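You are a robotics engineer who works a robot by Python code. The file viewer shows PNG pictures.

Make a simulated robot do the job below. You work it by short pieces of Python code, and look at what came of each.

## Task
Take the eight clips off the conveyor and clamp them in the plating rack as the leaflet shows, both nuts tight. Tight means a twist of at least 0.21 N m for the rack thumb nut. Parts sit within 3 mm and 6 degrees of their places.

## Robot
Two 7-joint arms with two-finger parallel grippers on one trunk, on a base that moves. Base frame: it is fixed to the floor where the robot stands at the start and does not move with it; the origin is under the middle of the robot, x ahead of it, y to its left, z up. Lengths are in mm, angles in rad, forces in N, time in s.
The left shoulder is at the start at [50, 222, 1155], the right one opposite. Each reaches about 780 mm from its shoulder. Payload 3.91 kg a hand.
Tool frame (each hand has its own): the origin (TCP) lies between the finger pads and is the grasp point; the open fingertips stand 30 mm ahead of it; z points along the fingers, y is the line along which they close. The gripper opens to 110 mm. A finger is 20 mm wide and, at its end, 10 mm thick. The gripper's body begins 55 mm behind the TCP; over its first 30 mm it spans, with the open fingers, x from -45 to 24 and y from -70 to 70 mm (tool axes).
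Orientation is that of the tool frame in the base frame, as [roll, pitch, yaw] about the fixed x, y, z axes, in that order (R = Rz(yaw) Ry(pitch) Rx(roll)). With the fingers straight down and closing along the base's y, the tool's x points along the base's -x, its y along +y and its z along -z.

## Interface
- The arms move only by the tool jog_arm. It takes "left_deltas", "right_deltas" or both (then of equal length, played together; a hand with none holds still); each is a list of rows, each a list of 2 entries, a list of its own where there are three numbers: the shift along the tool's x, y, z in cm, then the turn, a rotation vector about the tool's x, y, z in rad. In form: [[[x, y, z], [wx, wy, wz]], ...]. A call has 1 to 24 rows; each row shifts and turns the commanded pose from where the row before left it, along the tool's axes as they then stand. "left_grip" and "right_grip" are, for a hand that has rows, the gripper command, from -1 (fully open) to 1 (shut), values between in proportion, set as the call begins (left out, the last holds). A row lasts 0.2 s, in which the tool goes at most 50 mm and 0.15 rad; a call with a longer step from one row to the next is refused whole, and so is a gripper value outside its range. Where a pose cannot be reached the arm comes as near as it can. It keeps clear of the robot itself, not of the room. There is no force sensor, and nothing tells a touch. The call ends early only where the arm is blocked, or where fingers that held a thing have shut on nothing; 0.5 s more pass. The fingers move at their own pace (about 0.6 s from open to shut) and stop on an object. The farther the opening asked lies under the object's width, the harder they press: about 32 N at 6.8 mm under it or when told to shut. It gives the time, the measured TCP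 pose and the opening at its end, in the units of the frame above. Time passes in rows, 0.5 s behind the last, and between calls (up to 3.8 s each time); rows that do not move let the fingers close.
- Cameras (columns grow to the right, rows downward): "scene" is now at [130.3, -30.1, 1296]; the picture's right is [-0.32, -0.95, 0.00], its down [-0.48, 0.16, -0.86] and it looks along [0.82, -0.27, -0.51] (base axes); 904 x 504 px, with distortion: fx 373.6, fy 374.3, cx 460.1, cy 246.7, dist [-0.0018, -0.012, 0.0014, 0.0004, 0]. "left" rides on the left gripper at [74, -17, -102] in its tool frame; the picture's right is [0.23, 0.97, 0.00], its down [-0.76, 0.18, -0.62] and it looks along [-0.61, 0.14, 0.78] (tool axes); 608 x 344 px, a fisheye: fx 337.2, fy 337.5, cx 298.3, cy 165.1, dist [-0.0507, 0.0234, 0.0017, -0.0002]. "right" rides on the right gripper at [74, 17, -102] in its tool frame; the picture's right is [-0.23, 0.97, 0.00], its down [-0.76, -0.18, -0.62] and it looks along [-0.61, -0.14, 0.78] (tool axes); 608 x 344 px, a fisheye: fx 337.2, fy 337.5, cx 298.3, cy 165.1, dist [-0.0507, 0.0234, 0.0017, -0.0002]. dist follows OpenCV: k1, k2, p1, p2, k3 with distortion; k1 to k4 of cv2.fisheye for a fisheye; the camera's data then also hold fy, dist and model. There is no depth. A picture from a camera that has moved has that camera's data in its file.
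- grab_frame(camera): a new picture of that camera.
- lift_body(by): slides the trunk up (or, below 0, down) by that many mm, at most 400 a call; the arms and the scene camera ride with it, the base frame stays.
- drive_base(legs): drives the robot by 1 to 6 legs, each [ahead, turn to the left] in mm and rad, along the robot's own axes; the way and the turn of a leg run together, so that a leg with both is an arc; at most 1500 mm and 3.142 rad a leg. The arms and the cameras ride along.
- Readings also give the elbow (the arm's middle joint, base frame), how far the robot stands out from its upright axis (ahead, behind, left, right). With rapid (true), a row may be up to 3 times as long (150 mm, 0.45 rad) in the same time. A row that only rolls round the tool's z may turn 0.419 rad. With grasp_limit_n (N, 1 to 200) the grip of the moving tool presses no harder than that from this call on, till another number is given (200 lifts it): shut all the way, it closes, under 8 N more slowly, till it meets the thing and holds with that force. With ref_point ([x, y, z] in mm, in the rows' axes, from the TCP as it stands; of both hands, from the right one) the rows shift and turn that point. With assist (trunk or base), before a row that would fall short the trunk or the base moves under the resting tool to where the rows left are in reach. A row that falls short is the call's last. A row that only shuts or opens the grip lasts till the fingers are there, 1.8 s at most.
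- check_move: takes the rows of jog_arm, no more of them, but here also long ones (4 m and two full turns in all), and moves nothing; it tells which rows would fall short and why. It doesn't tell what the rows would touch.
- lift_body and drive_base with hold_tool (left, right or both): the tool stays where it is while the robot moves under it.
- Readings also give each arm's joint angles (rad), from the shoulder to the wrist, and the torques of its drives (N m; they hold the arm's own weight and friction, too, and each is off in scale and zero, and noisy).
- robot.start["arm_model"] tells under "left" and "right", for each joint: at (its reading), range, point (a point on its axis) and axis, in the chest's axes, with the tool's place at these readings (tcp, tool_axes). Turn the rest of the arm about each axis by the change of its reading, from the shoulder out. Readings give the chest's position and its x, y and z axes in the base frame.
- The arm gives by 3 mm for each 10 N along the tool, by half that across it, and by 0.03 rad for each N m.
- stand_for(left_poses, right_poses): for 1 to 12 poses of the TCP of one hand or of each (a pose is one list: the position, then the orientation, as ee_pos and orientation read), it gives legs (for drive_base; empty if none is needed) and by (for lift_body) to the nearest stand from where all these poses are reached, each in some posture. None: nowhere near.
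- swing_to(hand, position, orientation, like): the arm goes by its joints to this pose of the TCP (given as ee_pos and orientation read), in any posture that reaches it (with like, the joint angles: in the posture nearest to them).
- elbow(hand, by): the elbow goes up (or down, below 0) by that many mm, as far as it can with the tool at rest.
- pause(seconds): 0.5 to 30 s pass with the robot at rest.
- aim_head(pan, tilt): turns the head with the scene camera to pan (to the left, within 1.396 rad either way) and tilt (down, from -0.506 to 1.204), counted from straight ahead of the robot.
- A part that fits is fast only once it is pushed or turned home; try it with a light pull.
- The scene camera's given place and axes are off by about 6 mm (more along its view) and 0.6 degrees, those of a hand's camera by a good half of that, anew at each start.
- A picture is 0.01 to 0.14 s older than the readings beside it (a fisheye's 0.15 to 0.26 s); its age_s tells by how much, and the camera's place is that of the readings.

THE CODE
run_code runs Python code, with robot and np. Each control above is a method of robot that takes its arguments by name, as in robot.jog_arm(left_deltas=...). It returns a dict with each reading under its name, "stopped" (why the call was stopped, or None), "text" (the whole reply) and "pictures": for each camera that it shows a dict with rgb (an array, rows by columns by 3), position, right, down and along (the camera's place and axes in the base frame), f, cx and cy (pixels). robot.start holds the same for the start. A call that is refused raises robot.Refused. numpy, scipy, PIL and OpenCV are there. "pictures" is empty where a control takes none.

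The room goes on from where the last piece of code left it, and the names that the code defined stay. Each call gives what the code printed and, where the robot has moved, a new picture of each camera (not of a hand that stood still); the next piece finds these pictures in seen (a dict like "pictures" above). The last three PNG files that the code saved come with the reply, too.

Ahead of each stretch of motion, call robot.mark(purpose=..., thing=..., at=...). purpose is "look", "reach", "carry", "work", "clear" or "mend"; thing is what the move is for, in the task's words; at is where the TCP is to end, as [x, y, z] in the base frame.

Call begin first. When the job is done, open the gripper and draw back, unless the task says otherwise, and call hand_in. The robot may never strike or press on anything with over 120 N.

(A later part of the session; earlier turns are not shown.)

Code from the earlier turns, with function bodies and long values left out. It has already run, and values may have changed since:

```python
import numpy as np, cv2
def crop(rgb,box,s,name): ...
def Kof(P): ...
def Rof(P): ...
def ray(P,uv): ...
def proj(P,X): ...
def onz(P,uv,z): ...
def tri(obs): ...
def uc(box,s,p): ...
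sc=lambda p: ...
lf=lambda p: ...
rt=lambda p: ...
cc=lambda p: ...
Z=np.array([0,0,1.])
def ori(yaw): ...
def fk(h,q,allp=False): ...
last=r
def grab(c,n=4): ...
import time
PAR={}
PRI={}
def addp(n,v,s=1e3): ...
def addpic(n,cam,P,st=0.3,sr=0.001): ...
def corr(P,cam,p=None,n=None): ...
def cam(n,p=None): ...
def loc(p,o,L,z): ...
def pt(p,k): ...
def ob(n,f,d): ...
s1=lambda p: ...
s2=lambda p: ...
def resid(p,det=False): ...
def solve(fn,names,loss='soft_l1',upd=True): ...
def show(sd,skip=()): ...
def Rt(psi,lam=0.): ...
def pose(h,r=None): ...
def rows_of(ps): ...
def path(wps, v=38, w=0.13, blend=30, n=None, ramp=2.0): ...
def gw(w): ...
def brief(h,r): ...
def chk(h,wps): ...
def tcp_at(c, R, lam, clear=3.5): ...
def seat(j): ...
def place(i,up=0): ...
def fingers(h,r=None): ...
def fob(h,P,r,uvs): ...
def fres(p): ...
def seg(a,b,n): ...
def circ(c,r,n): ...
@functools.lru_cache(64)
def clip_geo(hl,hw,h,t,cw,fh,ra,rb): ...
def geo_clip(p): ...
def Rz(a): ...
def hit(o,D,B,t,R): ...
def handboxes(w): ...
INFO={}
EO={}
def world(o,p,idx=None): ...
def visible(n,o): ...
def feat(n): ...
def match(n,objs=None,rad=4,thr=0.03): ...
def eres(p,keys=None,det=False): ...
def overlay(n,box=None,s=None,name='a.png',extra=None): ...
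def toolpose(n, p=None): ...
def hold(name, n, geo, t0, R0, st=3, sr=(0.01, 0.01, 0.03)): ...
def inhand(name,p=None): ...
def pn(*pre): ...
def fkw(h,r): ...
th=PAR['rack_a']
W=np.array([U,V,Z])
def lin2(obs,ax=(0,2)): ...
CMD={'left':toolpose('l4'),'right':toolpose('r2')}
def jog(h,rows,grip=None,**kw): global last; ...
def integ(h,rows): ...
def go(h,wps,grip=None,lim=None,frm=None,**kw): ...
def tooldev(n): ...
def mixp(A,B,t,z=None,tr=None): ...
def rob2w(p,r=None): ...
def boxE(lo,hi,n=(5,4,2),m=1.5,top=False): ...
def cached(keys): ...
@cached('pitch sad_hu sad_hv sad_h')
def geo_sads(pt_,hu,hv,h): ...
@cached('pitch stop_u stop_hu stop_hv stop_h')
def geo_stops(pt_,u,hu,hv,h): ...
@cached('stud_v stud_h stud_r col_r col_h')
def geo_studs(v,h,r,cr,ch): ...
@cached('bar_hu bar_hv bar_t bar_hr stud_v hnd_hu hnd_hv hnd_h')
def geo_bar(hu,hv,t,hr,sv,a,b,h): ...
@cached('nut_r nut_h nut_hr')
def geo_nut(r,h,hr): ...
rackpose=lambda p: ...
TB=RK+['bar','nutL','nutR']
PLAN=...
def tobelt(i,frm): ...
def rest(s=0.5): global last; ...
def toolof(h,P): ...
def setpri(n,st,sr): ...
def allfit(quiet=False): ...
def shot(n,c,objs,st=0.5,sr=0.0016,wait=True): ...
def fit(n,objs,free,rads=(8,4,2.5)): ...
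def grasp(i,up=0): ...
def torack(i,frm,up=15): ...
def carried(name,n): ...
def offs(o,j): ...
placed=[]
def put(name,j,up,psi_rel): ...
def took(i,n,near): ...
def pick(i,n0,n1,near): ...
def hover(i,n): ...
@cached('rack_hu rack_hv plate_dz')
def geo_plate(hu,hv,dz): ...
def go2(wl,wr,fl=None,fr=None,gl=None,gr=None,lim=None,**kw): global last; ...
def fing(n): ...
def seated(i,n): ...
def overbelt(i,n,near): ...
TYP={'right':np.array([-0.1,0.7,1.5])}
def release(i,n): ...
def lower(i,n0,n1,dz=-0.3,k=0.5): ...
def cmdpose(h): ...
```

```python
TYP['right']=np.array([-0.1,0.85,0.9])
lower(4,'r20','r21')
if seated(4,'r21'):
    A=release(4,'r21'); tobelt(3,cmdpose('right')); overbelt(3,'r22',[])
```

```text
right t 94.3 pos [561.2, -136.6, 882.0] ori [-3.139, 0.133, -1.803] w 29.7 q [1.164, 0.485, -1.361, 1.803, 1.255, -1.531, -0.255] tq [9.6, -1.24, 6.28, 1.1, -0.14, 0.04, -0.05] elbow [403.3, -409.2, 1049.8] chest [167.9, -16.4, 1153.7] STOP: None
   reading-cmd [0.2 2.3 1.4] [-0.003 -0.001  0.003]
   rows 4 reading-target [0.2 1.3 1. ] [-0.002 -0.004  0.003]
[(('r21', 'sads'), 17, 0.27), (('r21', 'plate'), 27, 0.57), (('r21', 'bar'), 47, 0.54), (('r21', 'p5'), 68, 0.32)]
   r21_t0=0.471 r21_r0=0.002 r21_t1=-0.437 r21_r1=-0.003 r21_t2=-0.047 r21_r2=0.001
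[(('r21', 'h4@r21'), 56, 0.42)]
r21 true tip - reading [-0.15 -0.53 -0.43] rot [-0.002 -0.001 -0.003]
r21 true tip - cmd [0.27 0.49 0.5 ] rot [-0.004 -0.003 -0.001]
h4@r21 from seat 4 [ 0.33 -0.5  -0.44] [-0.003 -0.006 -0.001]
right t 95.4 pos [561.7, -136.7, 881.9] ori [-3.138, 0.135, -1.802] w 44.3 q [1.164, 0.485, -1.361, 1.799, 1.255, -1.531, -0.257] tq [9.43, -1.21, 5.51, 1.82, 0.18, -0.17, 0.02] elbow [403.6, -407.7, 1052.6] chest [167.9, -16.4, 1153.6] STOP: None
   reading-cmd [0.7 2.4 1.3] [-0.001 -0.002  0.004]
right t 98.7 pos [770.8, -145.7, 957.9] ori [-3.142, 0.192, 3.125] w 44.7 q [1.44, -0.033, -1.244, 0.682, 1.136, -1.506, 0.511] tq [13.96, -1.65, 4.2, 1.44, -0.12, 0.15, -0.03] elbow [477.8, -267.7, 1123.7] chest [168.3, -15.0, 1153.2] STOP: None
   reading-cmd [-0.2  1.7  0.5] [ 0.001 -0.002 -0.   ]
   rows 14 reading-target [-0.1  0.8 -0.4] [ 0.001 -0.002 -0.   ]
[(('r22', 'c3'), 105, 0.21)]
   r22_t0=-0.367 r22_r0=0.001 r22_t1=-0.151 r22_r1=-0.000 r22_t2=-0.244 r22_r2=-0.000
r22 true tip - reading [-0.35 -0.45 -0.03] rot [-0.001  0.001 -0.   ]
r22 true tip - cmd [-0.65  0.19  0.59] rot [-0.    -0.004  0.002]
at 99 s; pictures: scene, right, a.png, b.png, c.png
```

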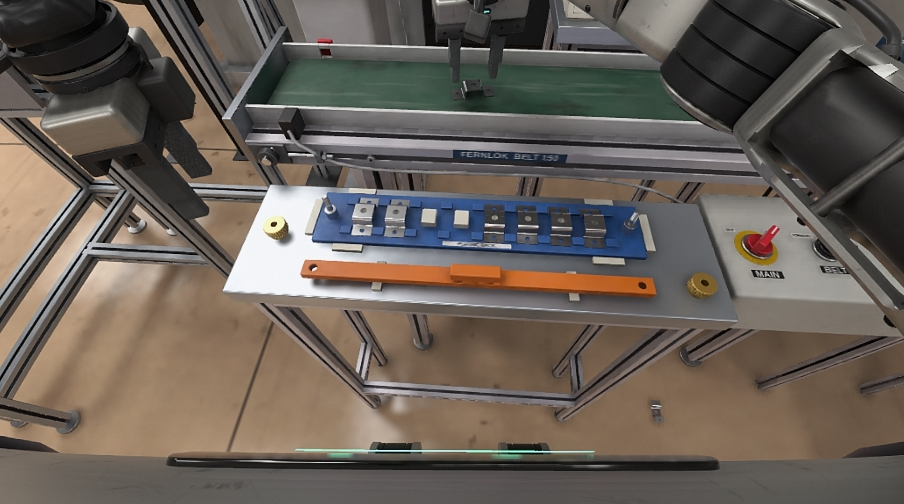

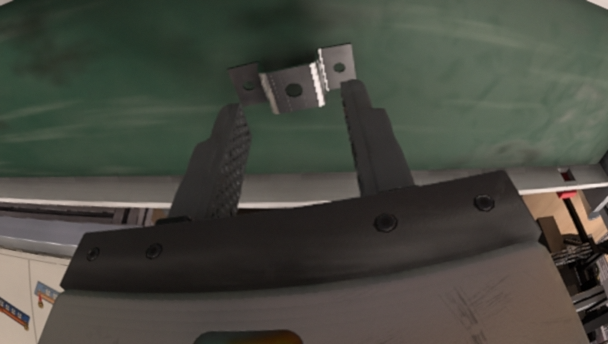

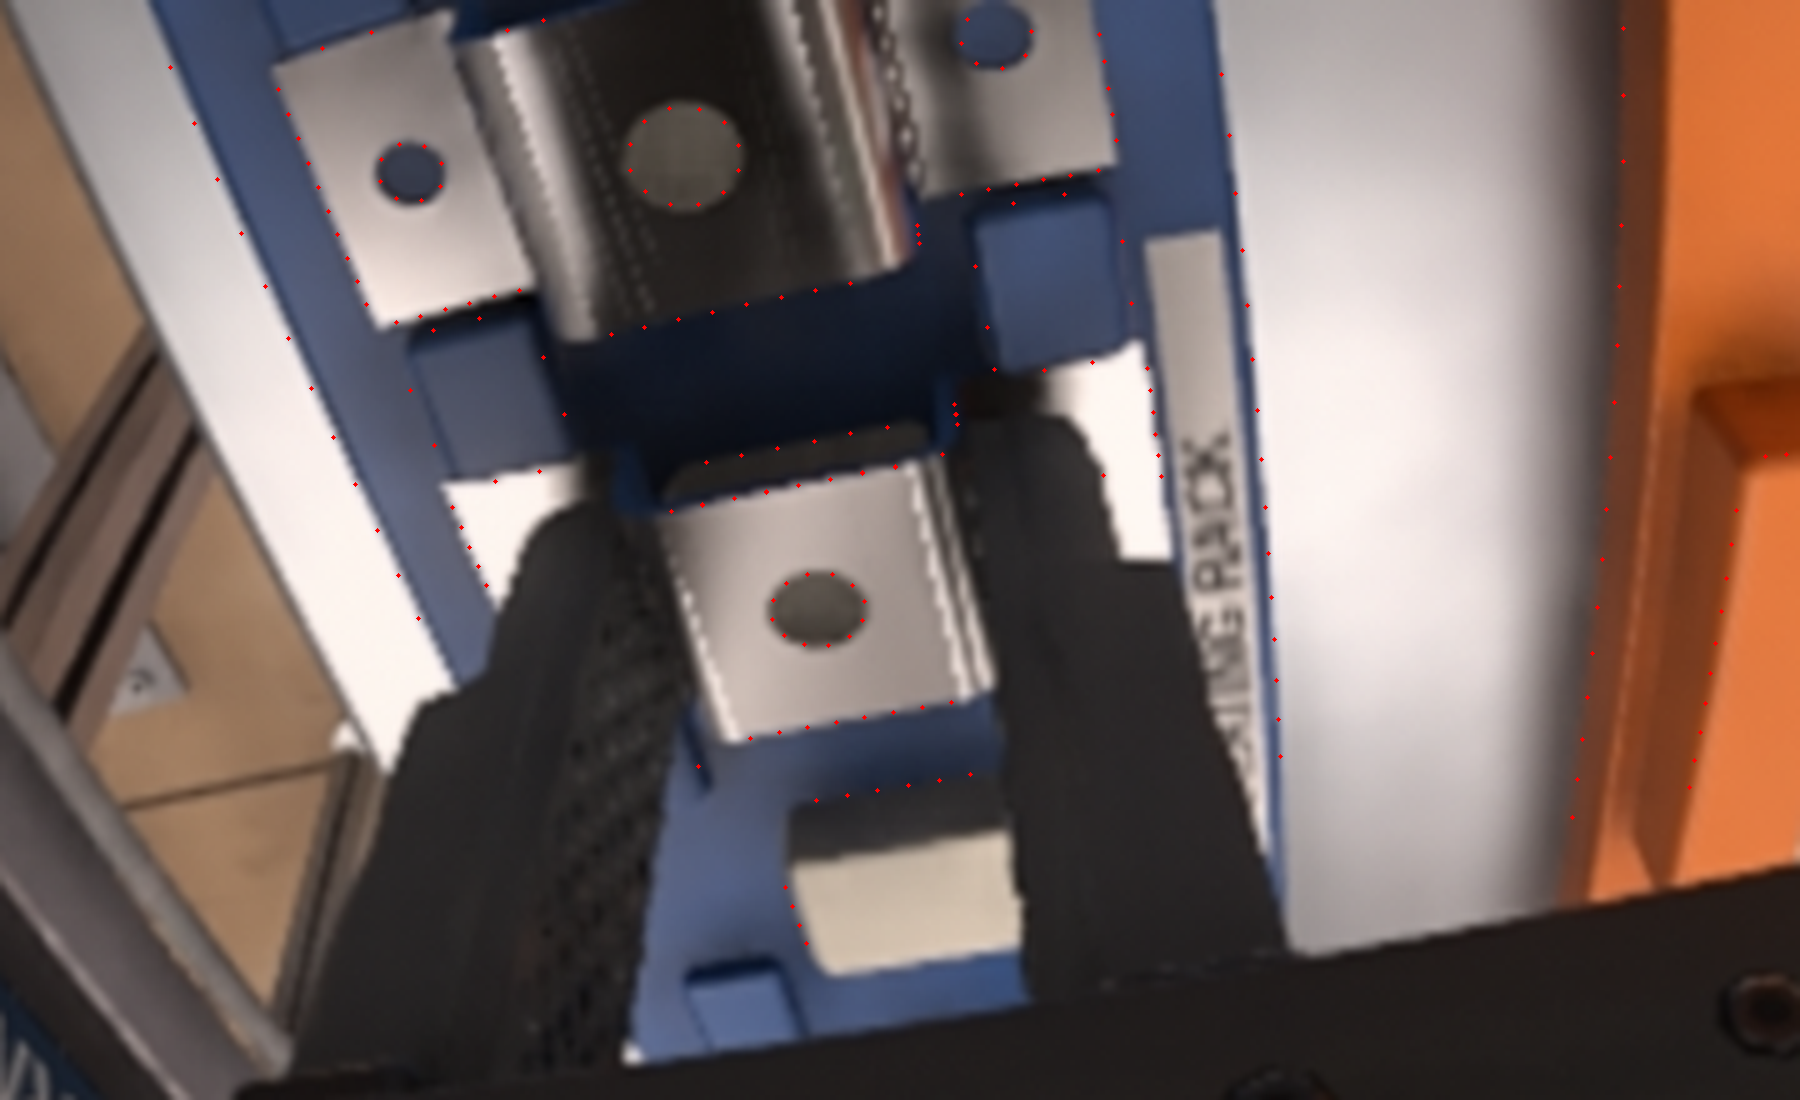

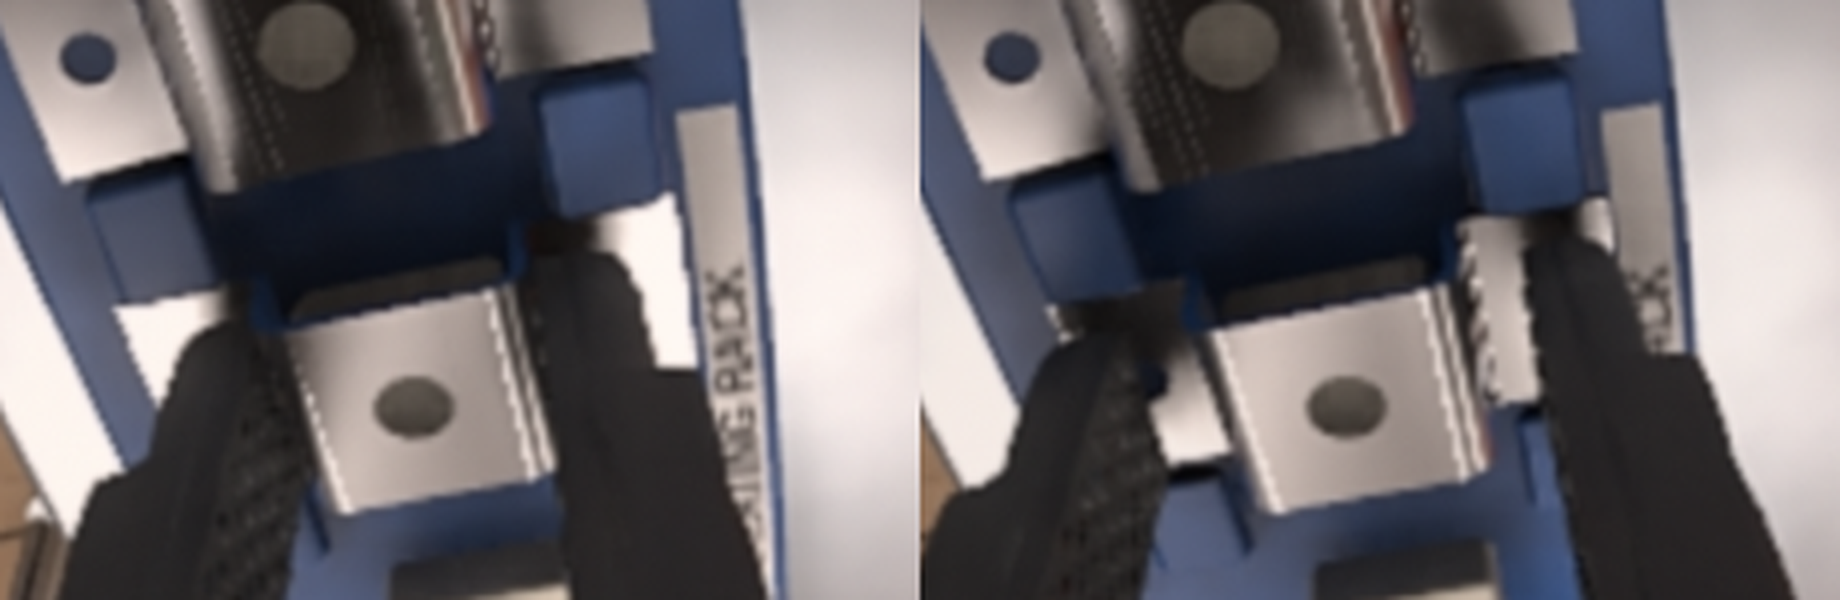

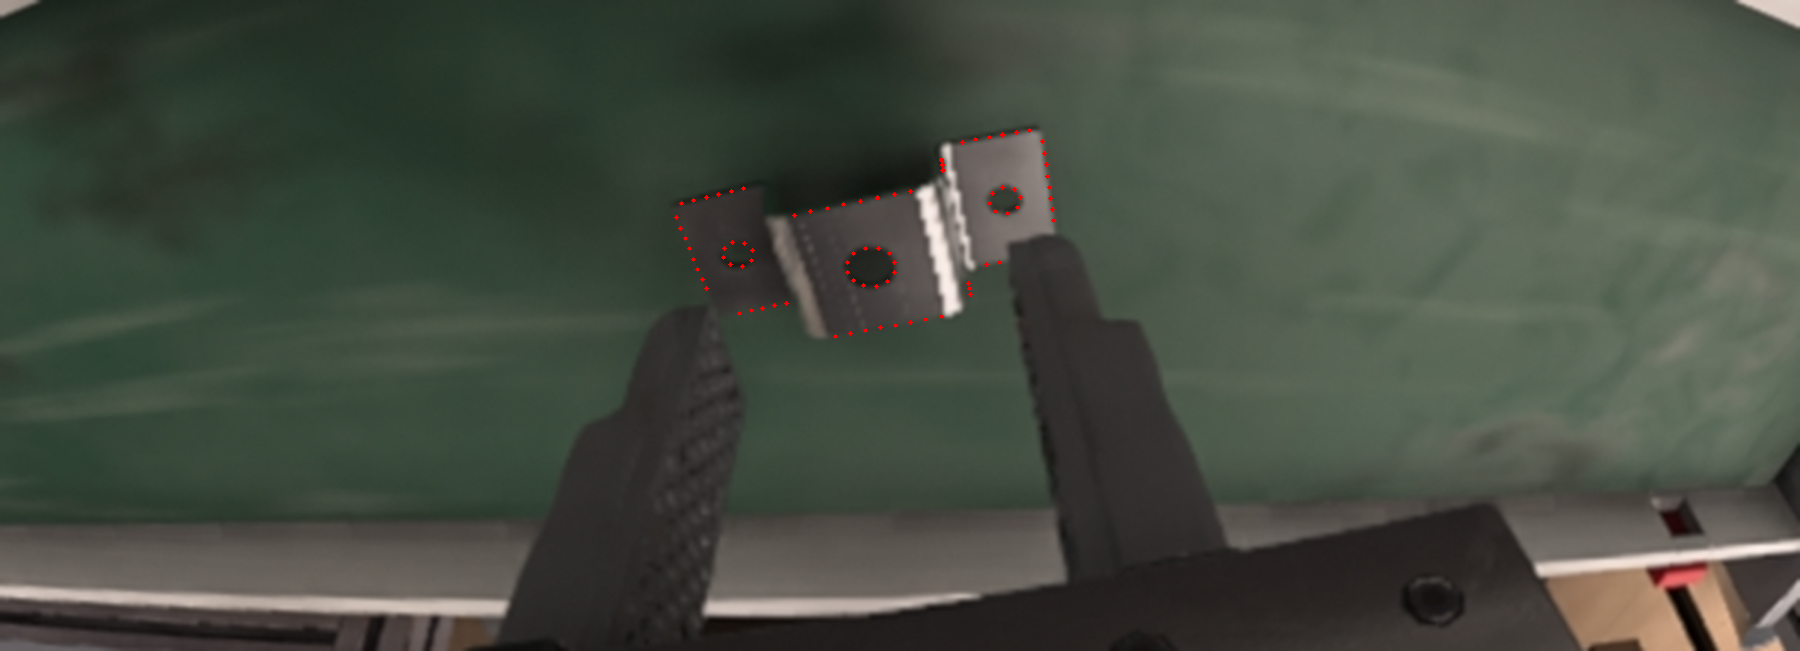

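```python
TYP['right']=np.array([0.0,0.55,0.7])
def hover(i,n):
    h,_,_,j,_=PLAN[i]; shot(n,h,TB+placed); o=carried(f'h{i}',n); fit(n,['sads','plate','bar','studs']+placed,[n]+placed[-1:],(6,3,2)); match(n,[o],2.5); eres(PAR,[(n,o)],True); tooldev(n); offs(o,j); overlay(n,(160,0,460,200),s=4)
pick(3,'r22','r23',[])
torack(3,cmdpose('right'),up=14); hover(3,'r24')
```

```text
right t 100.2 pos [771.4, -145.9, 934.3] ori [3.14, 0.184, 3.126] w 44.7 q [1.405, -0.052, -1.248, 0.641, 1.122, -1.466, 0.49] tq [14.24, -1.82, 4.29, 1.62, -0.13, 0.1, 0.01] elbow [469.2, -258.4, 1109.8] chest [168.4, -14.8, 1153.2] STOP: None
   reading-cmd [-0.1  1.   0.6] [0.    0.002 0.003]
   rows 4 reading-target [0.5 0.8 0. ] [0.    0.006 0.001]
right t 101.6 pos [771.4, -145.9, 934.2] ori [3.139, 0.184, 3.13] w 29.6 q [1.405, -0.052, -1.248, 0.641, 1.122, -1.466, 0.49] tq [14.56, -1.6, 4.25, 1.86, -0.07, 0.04, 0.01] elbow [469.2, -258.4, 1109.8] chest [168.4, -14.9, 1153.2] STOP: None
   reading-cmd [-0.1  1.   0.5] [0.001 0.002 0.007]
r23 true tip - reading [ 0.  0. -0.] rot [-0.  0. -0.]
r23 true tip - cmd [-0.25  0.25  0.78] rot [0.001 0.001 0.006]
[(('r23', 'h3'), 78, 0.19)]
   h3_t0=0.011 h3_r0=0.000 h3_t1=0.222 h3_r1=-0.001 h3_t2=-0.037 h3_r2=-0.002
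in hand [ 2.214  0.005 32.925] [ 2.002 -0.011 33.002]
right t 105.3 pos [571.5, -95.9, 895.2] ori [3.141, 0.185, -1.81] w 29.6 q [1.183, 0.375, -1.34, 1.742, 1.265, -1.525, -0.208] tq [11.18, -1.9, 6.52, 1.73, 0.07, -0.02, 0.05] elbow [425.6, -378.8, 1051.0] chest [168.4, -14.8, 1153.6] STOP: None
   reading-cmd [ 0.4  1.  -0.3] [ 0.    -0.    -0.001]
   rows 16 reading-target [ 0.4  0.5 -1. ] [ 0.    -0.    -0.001]
[(('r24', 'sads'), 28, 0.24), (('r24', 'plate'), 28, 0.39), (('r24', 'bar'), 56, 0.34), (('r24', 'p1'), 13, 0.31), (('r24', 'p4'), 55, 0.3)]
   p4_x=561.271 p4_y=-134.900 p4_a=-0.239 p4_z=-0.067 r24_t0=0.141 r24_r0=0.000 r24_t1=0.220 r24_r1=0.002 r24_t2=-0.559 r24_r2=-0.002
[(('r24', 'h3@r24'), 78, 0.33)]
r24 true tip - reading [-0.45 -0.18  0.54] rot [0.    0.    0.003]
r24 true tip - cmd [-0.23  1.13  0.85] rot [ 0.002 -0.001  0.002]
h3@r24 from seat 3 [-0.22  0.59 13.85] [ 0.002 -0.001  0.002]
at 106 s; pictures: scene, right, c.png, a.png
```

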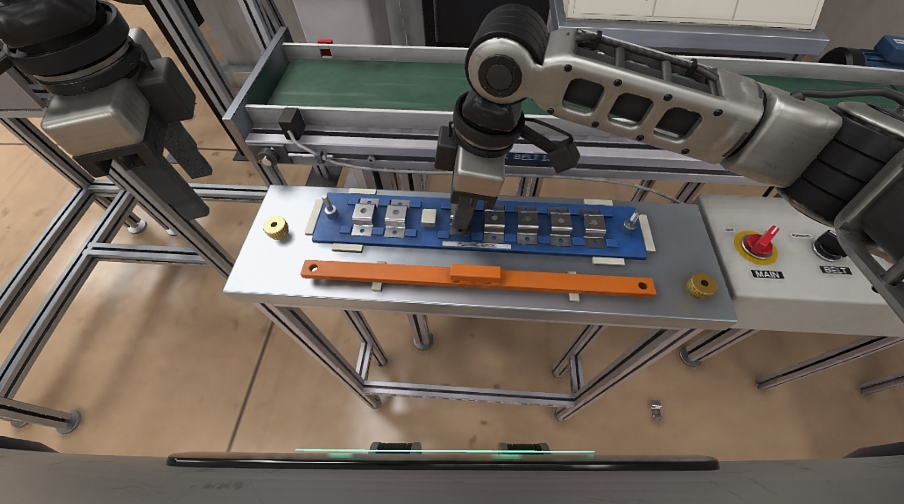

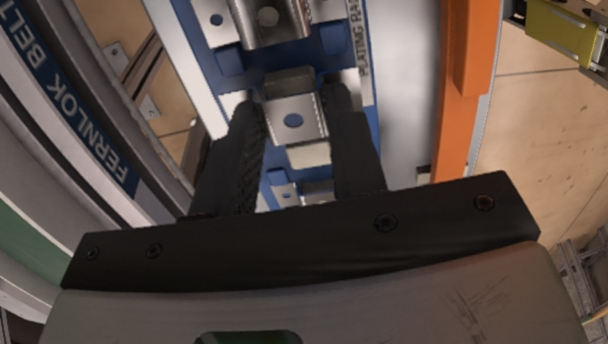

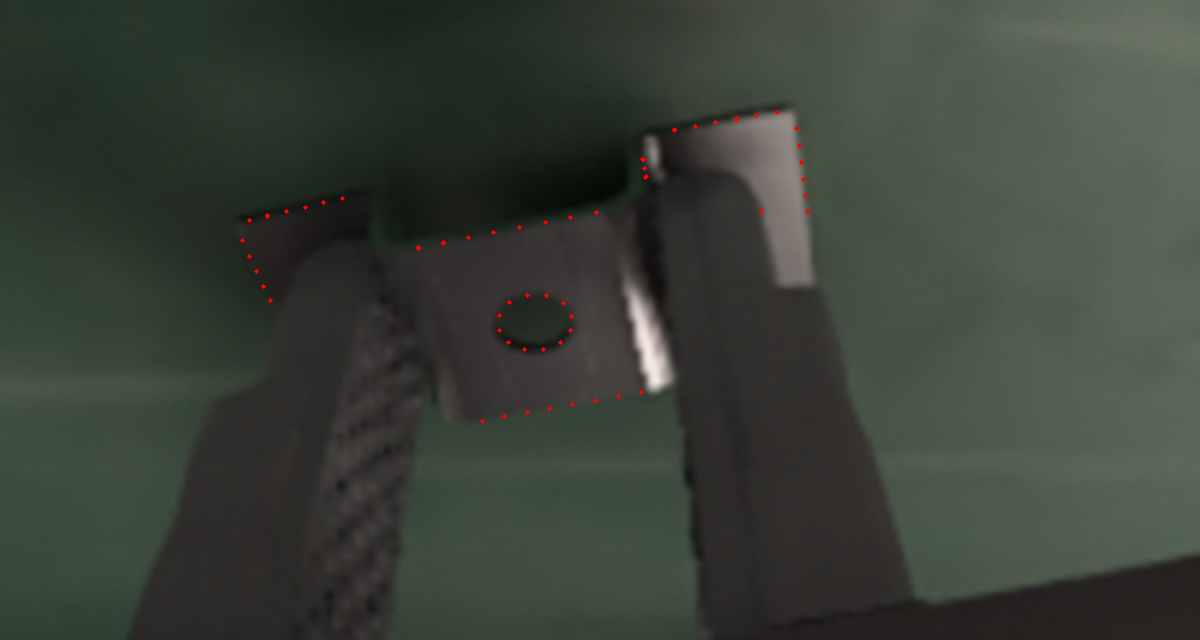

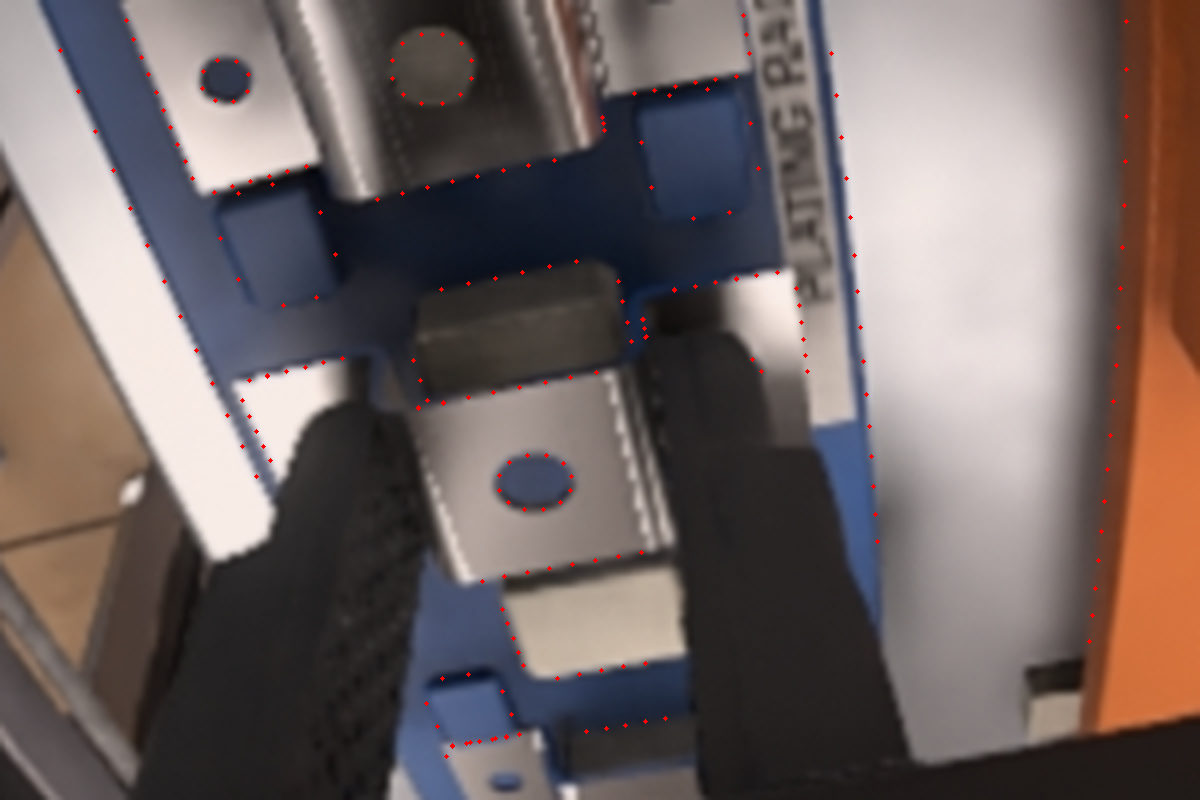

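```python
lower(3,'r24','r25',k=0.9)
if seated(3,'r25'):
    A=release(3,'r25'); A=cmdpose('right')
    parkR=(rob2w((330,-250,1040)),Rt(th+1.3,0))
    robot.mark(purpose='clear',thing='clip',at=parkR[0].tolist())
    go('right',[(A[0]+Z*80,A[1]),parkR],frm=A,blend=25)
    shot('r26','right',TB+placed); fit('r26',['sads','plate','bar','studs','nutR']+placed,['r26']+placed,(4,2)); overlay('r26',name='c.png')
    for j in (0,1,3,4,5,6,7): offs(f'p{j}',j)
    print(last['text'])
```

```text
right t 107.0 pos [571.8, -97.3, 882.1] ori [3.14, 0.186, -1.809] w 29.6 q [1.159, 0.377, -1.354, 1.73, 1.241, -1.499, -0.222] tq [9.81, -1.61, 5.81, 1.3, -0.2, 0.01, 0.03] elbow [417.1, -384.1, 1041.5] chest [168.3, -14.8, 1153.6] STOP: None
   reading-cmd [ 1.  -0.3  0.9] [ 0.004 -0.001  0.002]
   rows 5 reading-target [ 1.1 -0.8  0.2] [ 0.001  0.001 -0.   ]
[(('r25', 'sads'), 18, 0.24), (('r25', 'plate'), 29, 0.42), (('r25', 'bar'), 51, 0.55), (('r25', 'p4'), 80, 0.25)]
   p4_x=561.368 p4_y=-134.939 p4_a=-0.241 p4_z=-0.409 r25_t0=0.244 r25_r0=-0.000 r25_t1=0.041 r25_r1=0.002 r25_t2=0.389 r25_r2=-0.002
[(('r25', 'h3@r25'), 55, 0.3)]
r25 true tip - reading [-0.4   0.47 -0.17] rot [ 0.    -0.     0.003]
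r25 true tip - cmd [-0.04  0.4   0.82] rot [ 0.004 -0.004  0.003]
h3@r25 from seat 3 [-0.02 -0.23 -0.5 ] [ 0.002 -0.002  0.001]
right t 108.1 pos [571.6, -97.2, 881.6] ori [-3.141, 0.185, -1.809] w 44.6 q [1.157, 0.377, -1.356, 1.73, 1.241, -1.501, -0.222] tq [9.99, -0.87, 6.09, 1.95, -0.08, 0.06, 0.01] elbow [417.5, -379.5, 1038.9] chest [168.3, -14.9, 1153.6] STOP: None
   reading-cmd [ 0.8 -0.2  0.4] [ 0.003 -0.003  0.001]
right t 110.7 pos [447.5, -319.8, 1039.8] ori [3.139, 0.003, -2.073] w 44.2 q [1.429, 1.147, -1.119, 2.239, 1.733, -1.859, -0.145] tq [7.52, -0.42, 5.73, -1.03, -0.04, -0.21, 0.06] elbow [266.8, -526.4, 1141.8] chest [168.1, -15.8, 1155.1] STOP: None
   reading-cmd [-0.7  0.5  0.5] [0.004 0.002 0.008]
   rows 11 reading-target [-0.7 -0.1 -0.2] [0.004 0.002 0.008]
[(('r26', 'sads'), 9, 0.79), (('r26', 'plate'), 13, 0.59), (('r26', 'bar'), 28, 0.36), (('r26', 'studs'), 22, 0.43), (('r26', 'p7'), 99, 0.41), (('r26', 'p6'), 126, 0.44), (('r26', 'p5'), 112, 0.35)]
   p1_x=593.183 p1_y=-7.097 p1_a=-0.240 p1_z=-0.200 p0_x=603.442 p0_y=36.295 p0_a=-0.240 p0_z=-0.000 p7_x=528.641 p7_y=-265.003 p7_a=-0.240 p7_z=2.616 p6_x=539.226 p6_y=-223.345 p6_a=-0.245 p6_z=3.052 p5_x=550.271 p5_y=-180.905 p5_a=-0.247 p5_z=1.668 p4_x=561.650 p4_y=-135.591 p4_a=-0.240 p4_z=-0.100 p3_x=571.820 p3_y=-92.481 p3_a=-0.240 p3_z=-0.100 r26_t0=-0.184 r26_r0=0.002 r26_t1=-0.155 r26_r1=-0.002 r26_t2=0.602 r26_r2=-0.000
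p0 from seat 0 [0.13 0.29 0.  ] [ 0.  0. -0.]
p1 from seat 1 [ 0.46 -0.27 -0.2 ] [ 0.  0. -0.]
p3 from seat 3 [-0.02 -0.23 -0.1 ] [0. 0. 0.]
p4 from seat 4 [ 0.33 -0.5  -0.1 ] [0. 0. 0.]
p5 from seat 5 [ 0.03 -3.19  1.67] [ 0.     0.    -0.007]
p6 from seat 6 [-0.63 -3.01  3.05] [ 0.     0.    -0.005]
p7 from seat 7 [-1.02 -1.96  2.62] [ 0.  0. -0.]
time_s: 111.2
left_ee_pos: [557.0, 171.7, 1009.0]
left_orientation: [-3.141, -0.003, 1.699]
left_width: 44.4
left_joint angles: [1.522, 1.162, -1.347, 2.192, 1.658, -1.73, -0.227]
left_joint torques: [11.65, 0.29, 6.92, -1.44, -0.03, 0.36, -0.03]
left_elbow: [436.6, 432.2, 1151.5]
right_ee_pos: [447.8, -319.6, 1039.8]
right_orientation: [3.141, 0.001, -2.073]
right_width: 44.2
right_joint angles: [1.431, 1.145, -1.119, 2.238, 1.731, -1.861, -0.143]
right_joint torques: [7.13, -0.5, 5.66, -0.73, -0.01, -0.14, 0.05]
right_elbow: [266.8, -526.4, 1141.8]
trunk travel left (down, up): [-396.0, 87.0]
robot x, y, heading: [164.0, -12.0, -0.178]
stands out: [409.0, 293.0, 552.0, 552.0]
chest position: [168.1, -15.7, 1155.1]
chest axes: [[0.9838, -0.179, 0.0], [0.179, 0.9838, 0.0], [0.0, 0.0, 1.0]]
head pan, tilt: [0.0, 1.0]
at 111 s; pictures: scene, right, a.png, b.png, c.png
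```

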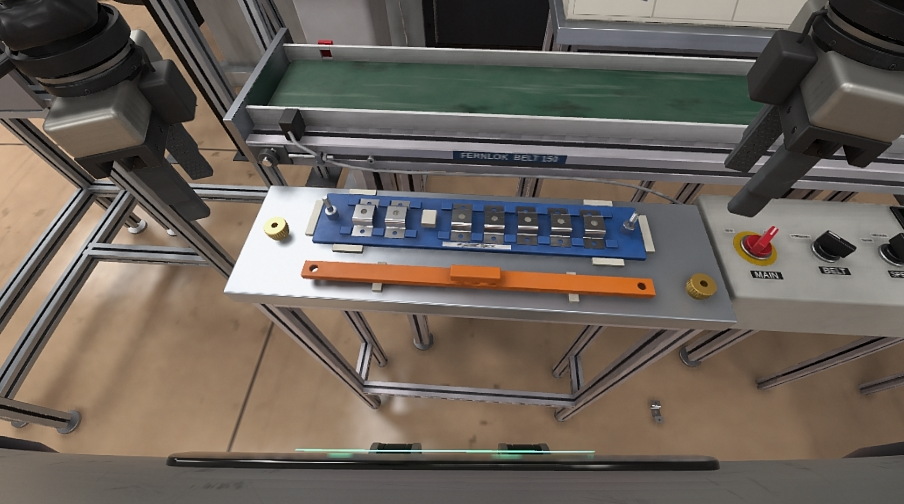

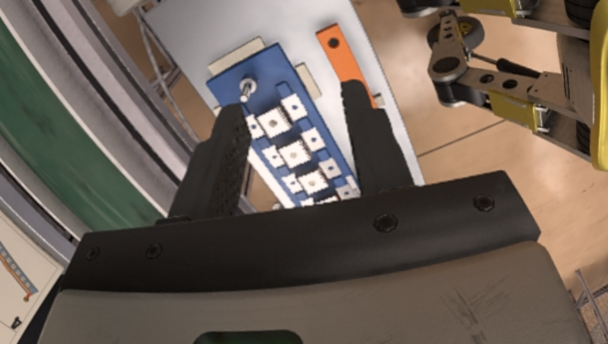

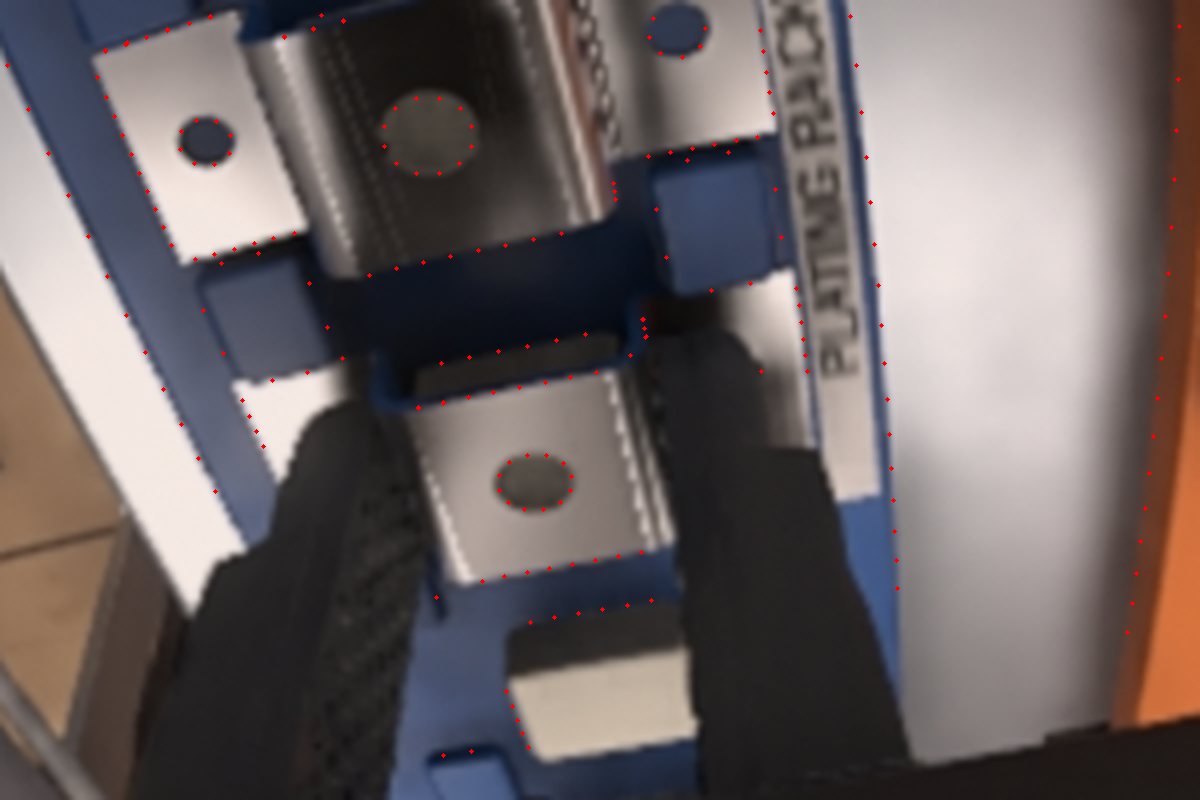

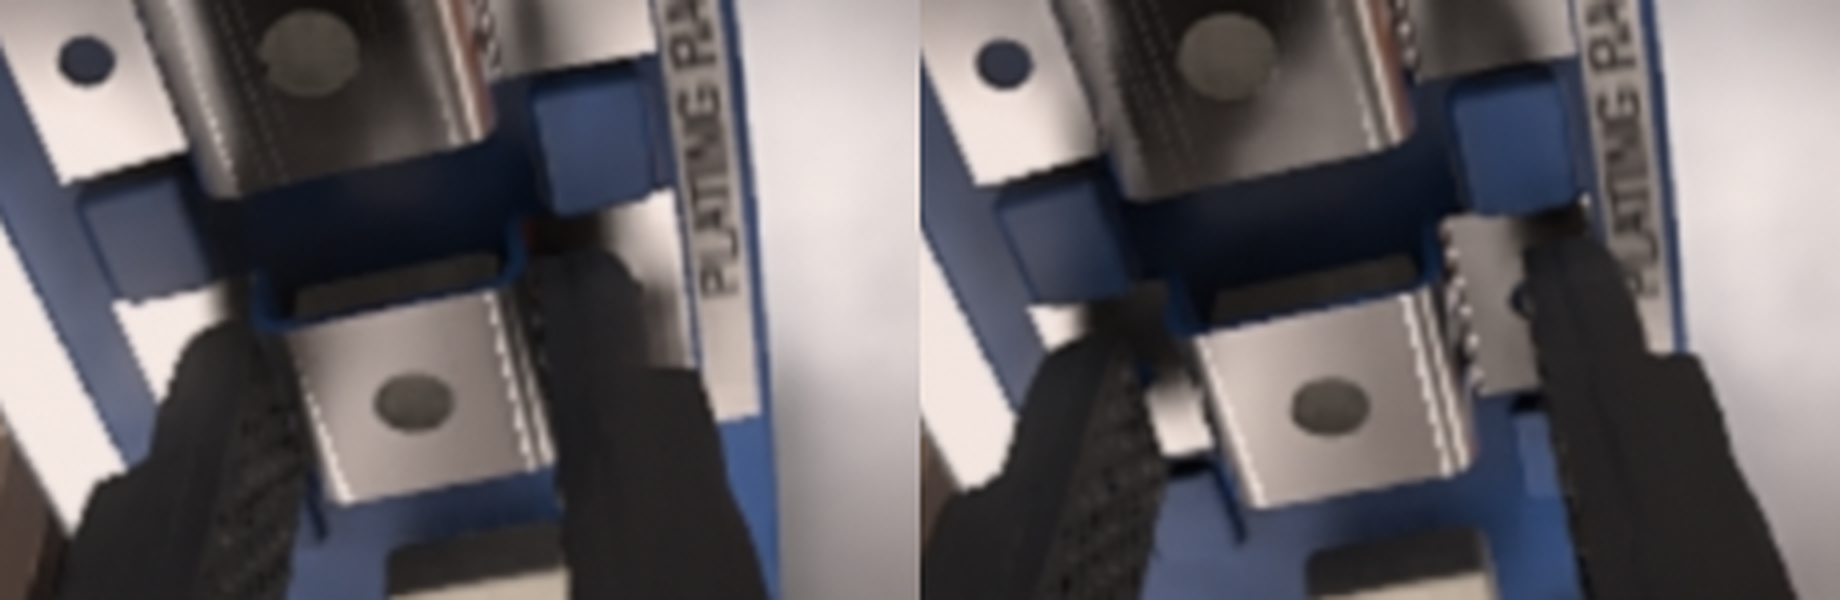

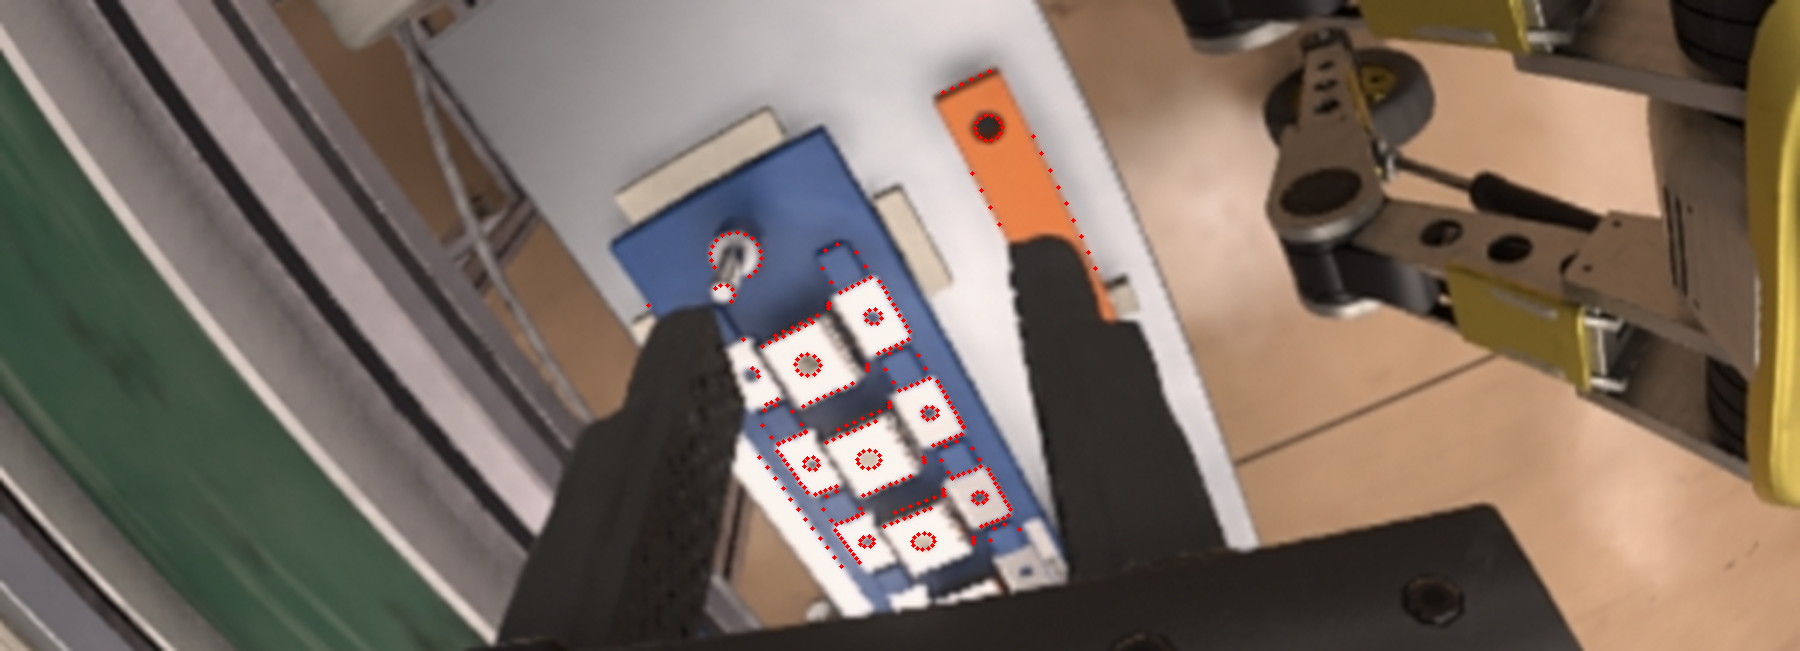

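```python
for k in [k for k in EO if k[0]=='r26']: EO.pop(k)
for k in pn(*placed): PAR[k]=PRI[k][0]
shot('s7','scene',TB+placed,1.0,0.002,wait=False); fit('s7',['plate','bar','studs','nutL','nutR']+placed,['s7'],(3,1.8))
t0=time.time(); allfit(); print(time.time()-t0)
for j in (0,1,3,4,5,6,7): offs(f'p{j}',j)
robot.mark(purpose='look',thing='floor on the way to the dropped clip',at=last['left_ee_pos'])
last=robot.aim_head(pan=-1.39,tilt=0.9); rest(); S8=corr(grab('scene'),'scene'); crop(S8['rgb'],(0,0,904,504),2,'a.png')
```

```text
[(('s7', 'plate'), 86, 0.1), (('s7', 'bar'), 186, 0.22), (('s7', 'studs'), 48, 0.21), (('s7', 'nutL'), 54, 0.29), (('s7', 'nutR'), 54, 0.37), (('s7', 'p1'), 92, 0.19), (('s7', 'p0'), 115, 0.18), (('s7', 'p7'), 95, 0.2), (('s7', 'p6'), 113, 0.18), (('s7', 'p5'), 115, 0.16), (('s7', 'p4'), 119, 0.33), (('s7', 'p3'), 125, 0.23)]
   s7_t0=0.103 s7_r0=-0.000 s7_t1=-0.026 s7_r1=-0.000 s7_t2=-0.034 s7_r2=0.000
left_t0=-1.593±0.2; left_r0=-0.002266±0.001; left_t1=0.3062±0.2; left_r1=0.002918±0.0009; left_t2=4.35±0.3; left_r2=-0.003453±0.0008; left_f=-0.0005211±0.001; right_t0=2.84±0.2; right_r0=0.00452±0.001; right_t1=3.304±0.2; right_r1=-0.002162±0.001; right_t2=-3.157±0.3; right_r2=-0.009815±0.0007; right_f=0.002707±0.001; rack_x=566.7±0.2; rack_y=-113.6±0.1; rack_a=-0.2397±0.0006; rack_z=849.6±0.3; pitch=44.03±0.03; sad_h=8.128±0.1; stud_v=200.1±0.1; stud_h=38.56±0.2; rack_hu=41.58±0.07; rack_hv=220.6±0.2; bar_x=481.3±0.2; bar_y=-92.85±0.2; bar_a=-0.2398±0.0006; bar_z=857.2±0.3; bar_hu=10.85±0.08; bar_hv=214±0.2; nut_z=857.7±0.3; belt_z=901.4±0.2; fing_z=29.37±0.3; fing_x=9.735±0.09; fing_dw=0.7196±0.1; sad_hu=12.54±0.04; sad_hv=10.13±0.06; rack_t=6±2; stud_r=3.227±0.05; bar_t=8.323±0.3; bar_hr=4.048±0.1; nut_r=14.42±0.06; nut_h=17±3; nut_hr=3.669±0.09
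30.512731790542603
p0 from seat 0 [0.28 0.24 0.22] [0.    0.    0.003]
p1 from seat 1 [0.11 0.31 0.17] [0.    0.    0.007]
p3 from seat 3 [-1.66 -0.25  1.22] [0.    0.    0.001]
p4 from seat 4 [-0.25  0.17 -0.39] [ 0.     0.    -0.003]
p5 from seat 5 [ 0.55 -0.12 -0.06] [0.    0.    0.005]
p6 from seat 6 [0.5  0.2  0.02] [ 0.  0. -0.]
p7 from seat 7 [-0.11  0.58  0.06] [ 0.  0. -0.]
at 114 s; pictures: scene, a.png
```

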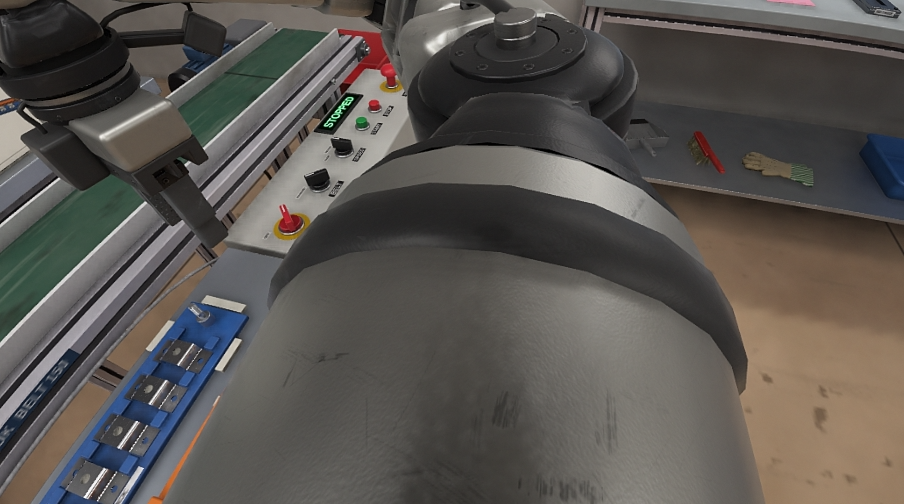

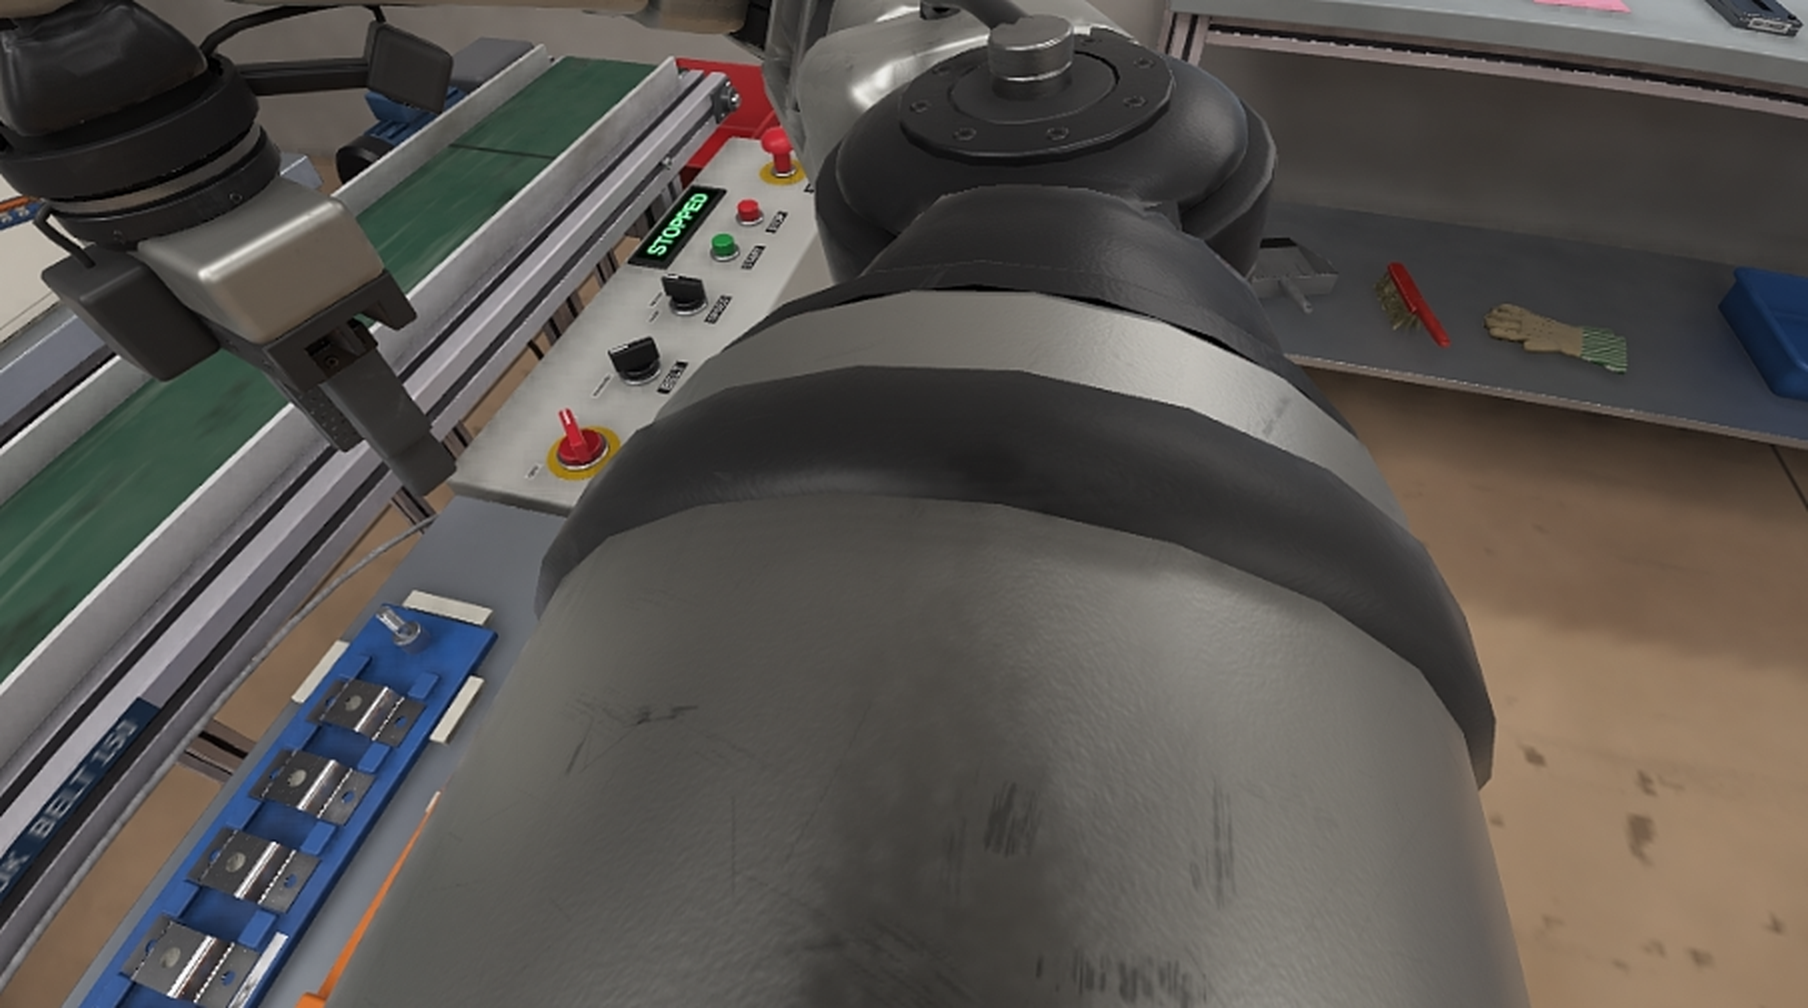

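```python
for z in (150,250,350): print(z,[(W@onz(S8,p,z)[0]).round(0) for p in [(650,180),(780,203),(900,222)]])
for z in (800,850,900,950): print(z,[(W@onz(S8,p,z)[0]).round(0) for p in [(590,0),(760,12),(900,33)]])
def w2rob(X,r=None):
    r=r or last; A=np.array(r['chest axes']).T; c=np.array(r['chest position']); q=A.T@(X-c); q[2]=X[2]; return q
# right knee's outer centre and wheel, from the right camera; left ones from the left camera (mirror pair)
Cr=cam('r26'); Cl=cam('l14')
def ony(C,uv,y):
    o=w2rob(C['position']); d=np.array(last['chest axes'])@ray(C,uv)[0]; return o+d*(y-o[1])/d[1]
k=608/1800
for y in (60,70,80,90): print('knee inner',ony(Cr,(1322*k,190*k),y).round(0),ony(Cl,(833/6,412/6),-y).round(0))
for z in (100,120,140): print('wheel hub',w2rob(onz(Cr,(1350*k,90*k),z)[0]).round(0),w2rob(onz(Cl,(815/6,192/6),z)[0]).round(0),w2rob(onz(Cl,(978/6,235/6),z)[0]).round(0),w2rob(onz(Cl,(640/6,170/6),z)[0]).round(0))
print('desk front', lin2([(cam('s6'),(800,302)),(cam('s0'),(760,370)),(cam('r0'),(250,99))]),lin2([(cam('s6'),(800,333)),(cam('s0'),(760,410)),(cam('r0'),(250,69))]))
print('bin',W@tri([(cam('r0'),(0,176)),(cam('r2'),(22,185))])[0], 'stand corner',[(W@onz(cam('r2'),(7,141),z)[0]).round(0) for z in (600,650,700)])
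print('floor clip',[W@onz(cam('s6'),uc((630,385),18,p),z)[0] for p,z in [((468,483),1),((533,627),13),((470,320),13)]])
```

```text
150 [array([ -290., -1474.,   150.]), array([ -820., -1461.,   150.]), array([-1299., -1474.,   150.])]
250 [array([ -244., -1346.,   250.]), array([ -727., -1334.,   250.]), array([-1163., -1346.,   250.])]
350 [array([ -199., -1218.,   350.]), array([ -634., -1208.,   350.]), array([-1027., -1218.,   350.])]
800 [array([  144., -1544.,   800.]), array([ -404., -1595.,   800.]), array([ -837., -1588.,   800.])]
850 [array([  152., -1383.,   850.]), array([ -338., -1429.,   850.]), array([ -724., -1423.,   850.])]
900 [array([  160., -1223.,   900.]), array([ -271., -1263.,   900.]), array([ -611., -1257.,   900.])]
950 [array([  168., -1062.,   950.]), array([ -204., -1097.,   950.]), array([ -497., -1092.,   950.])]
knee inner [134.  60. 478.] [138. -60. 481.]
knee inner [130.  70. 460.] [134. -70. 464.]
knee inner [125.  80. 442.] [129. -80. 447.]
knee inner [121.  90. 424.] [125. -90. 431.]
wheel hub [-32. 167. 100.] [ -22. -165.  100.] [  80. -148.  100.] [-135. -197.  100.]
wheel hub [-26. 158. 120.] [ -15. -156.  120.] [  84. -139.  120.] [-126. -187.  120.]
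wheel hub [-20. 149. 140.] [  -9. -146.  140.] [  89. -130.  140.] [-117. -177.  140.]
desk front [501.591 820.77 ] [506.128 706.186]
bin [  637.081 -1036.839   847.018] stand corner [array([  636., -1384.,   600.]), array([  616., -1306.,   650.]), array([  596., -1229.,   700.])]
floor clip [array([ 508.339, -567.072,    1.   ]), array([ 483.67 , -567.598,   13.   ]), array([ 532.816, -567.433,   13.   ])]
at 114 s; pictures: none, as the robot has not moved
```

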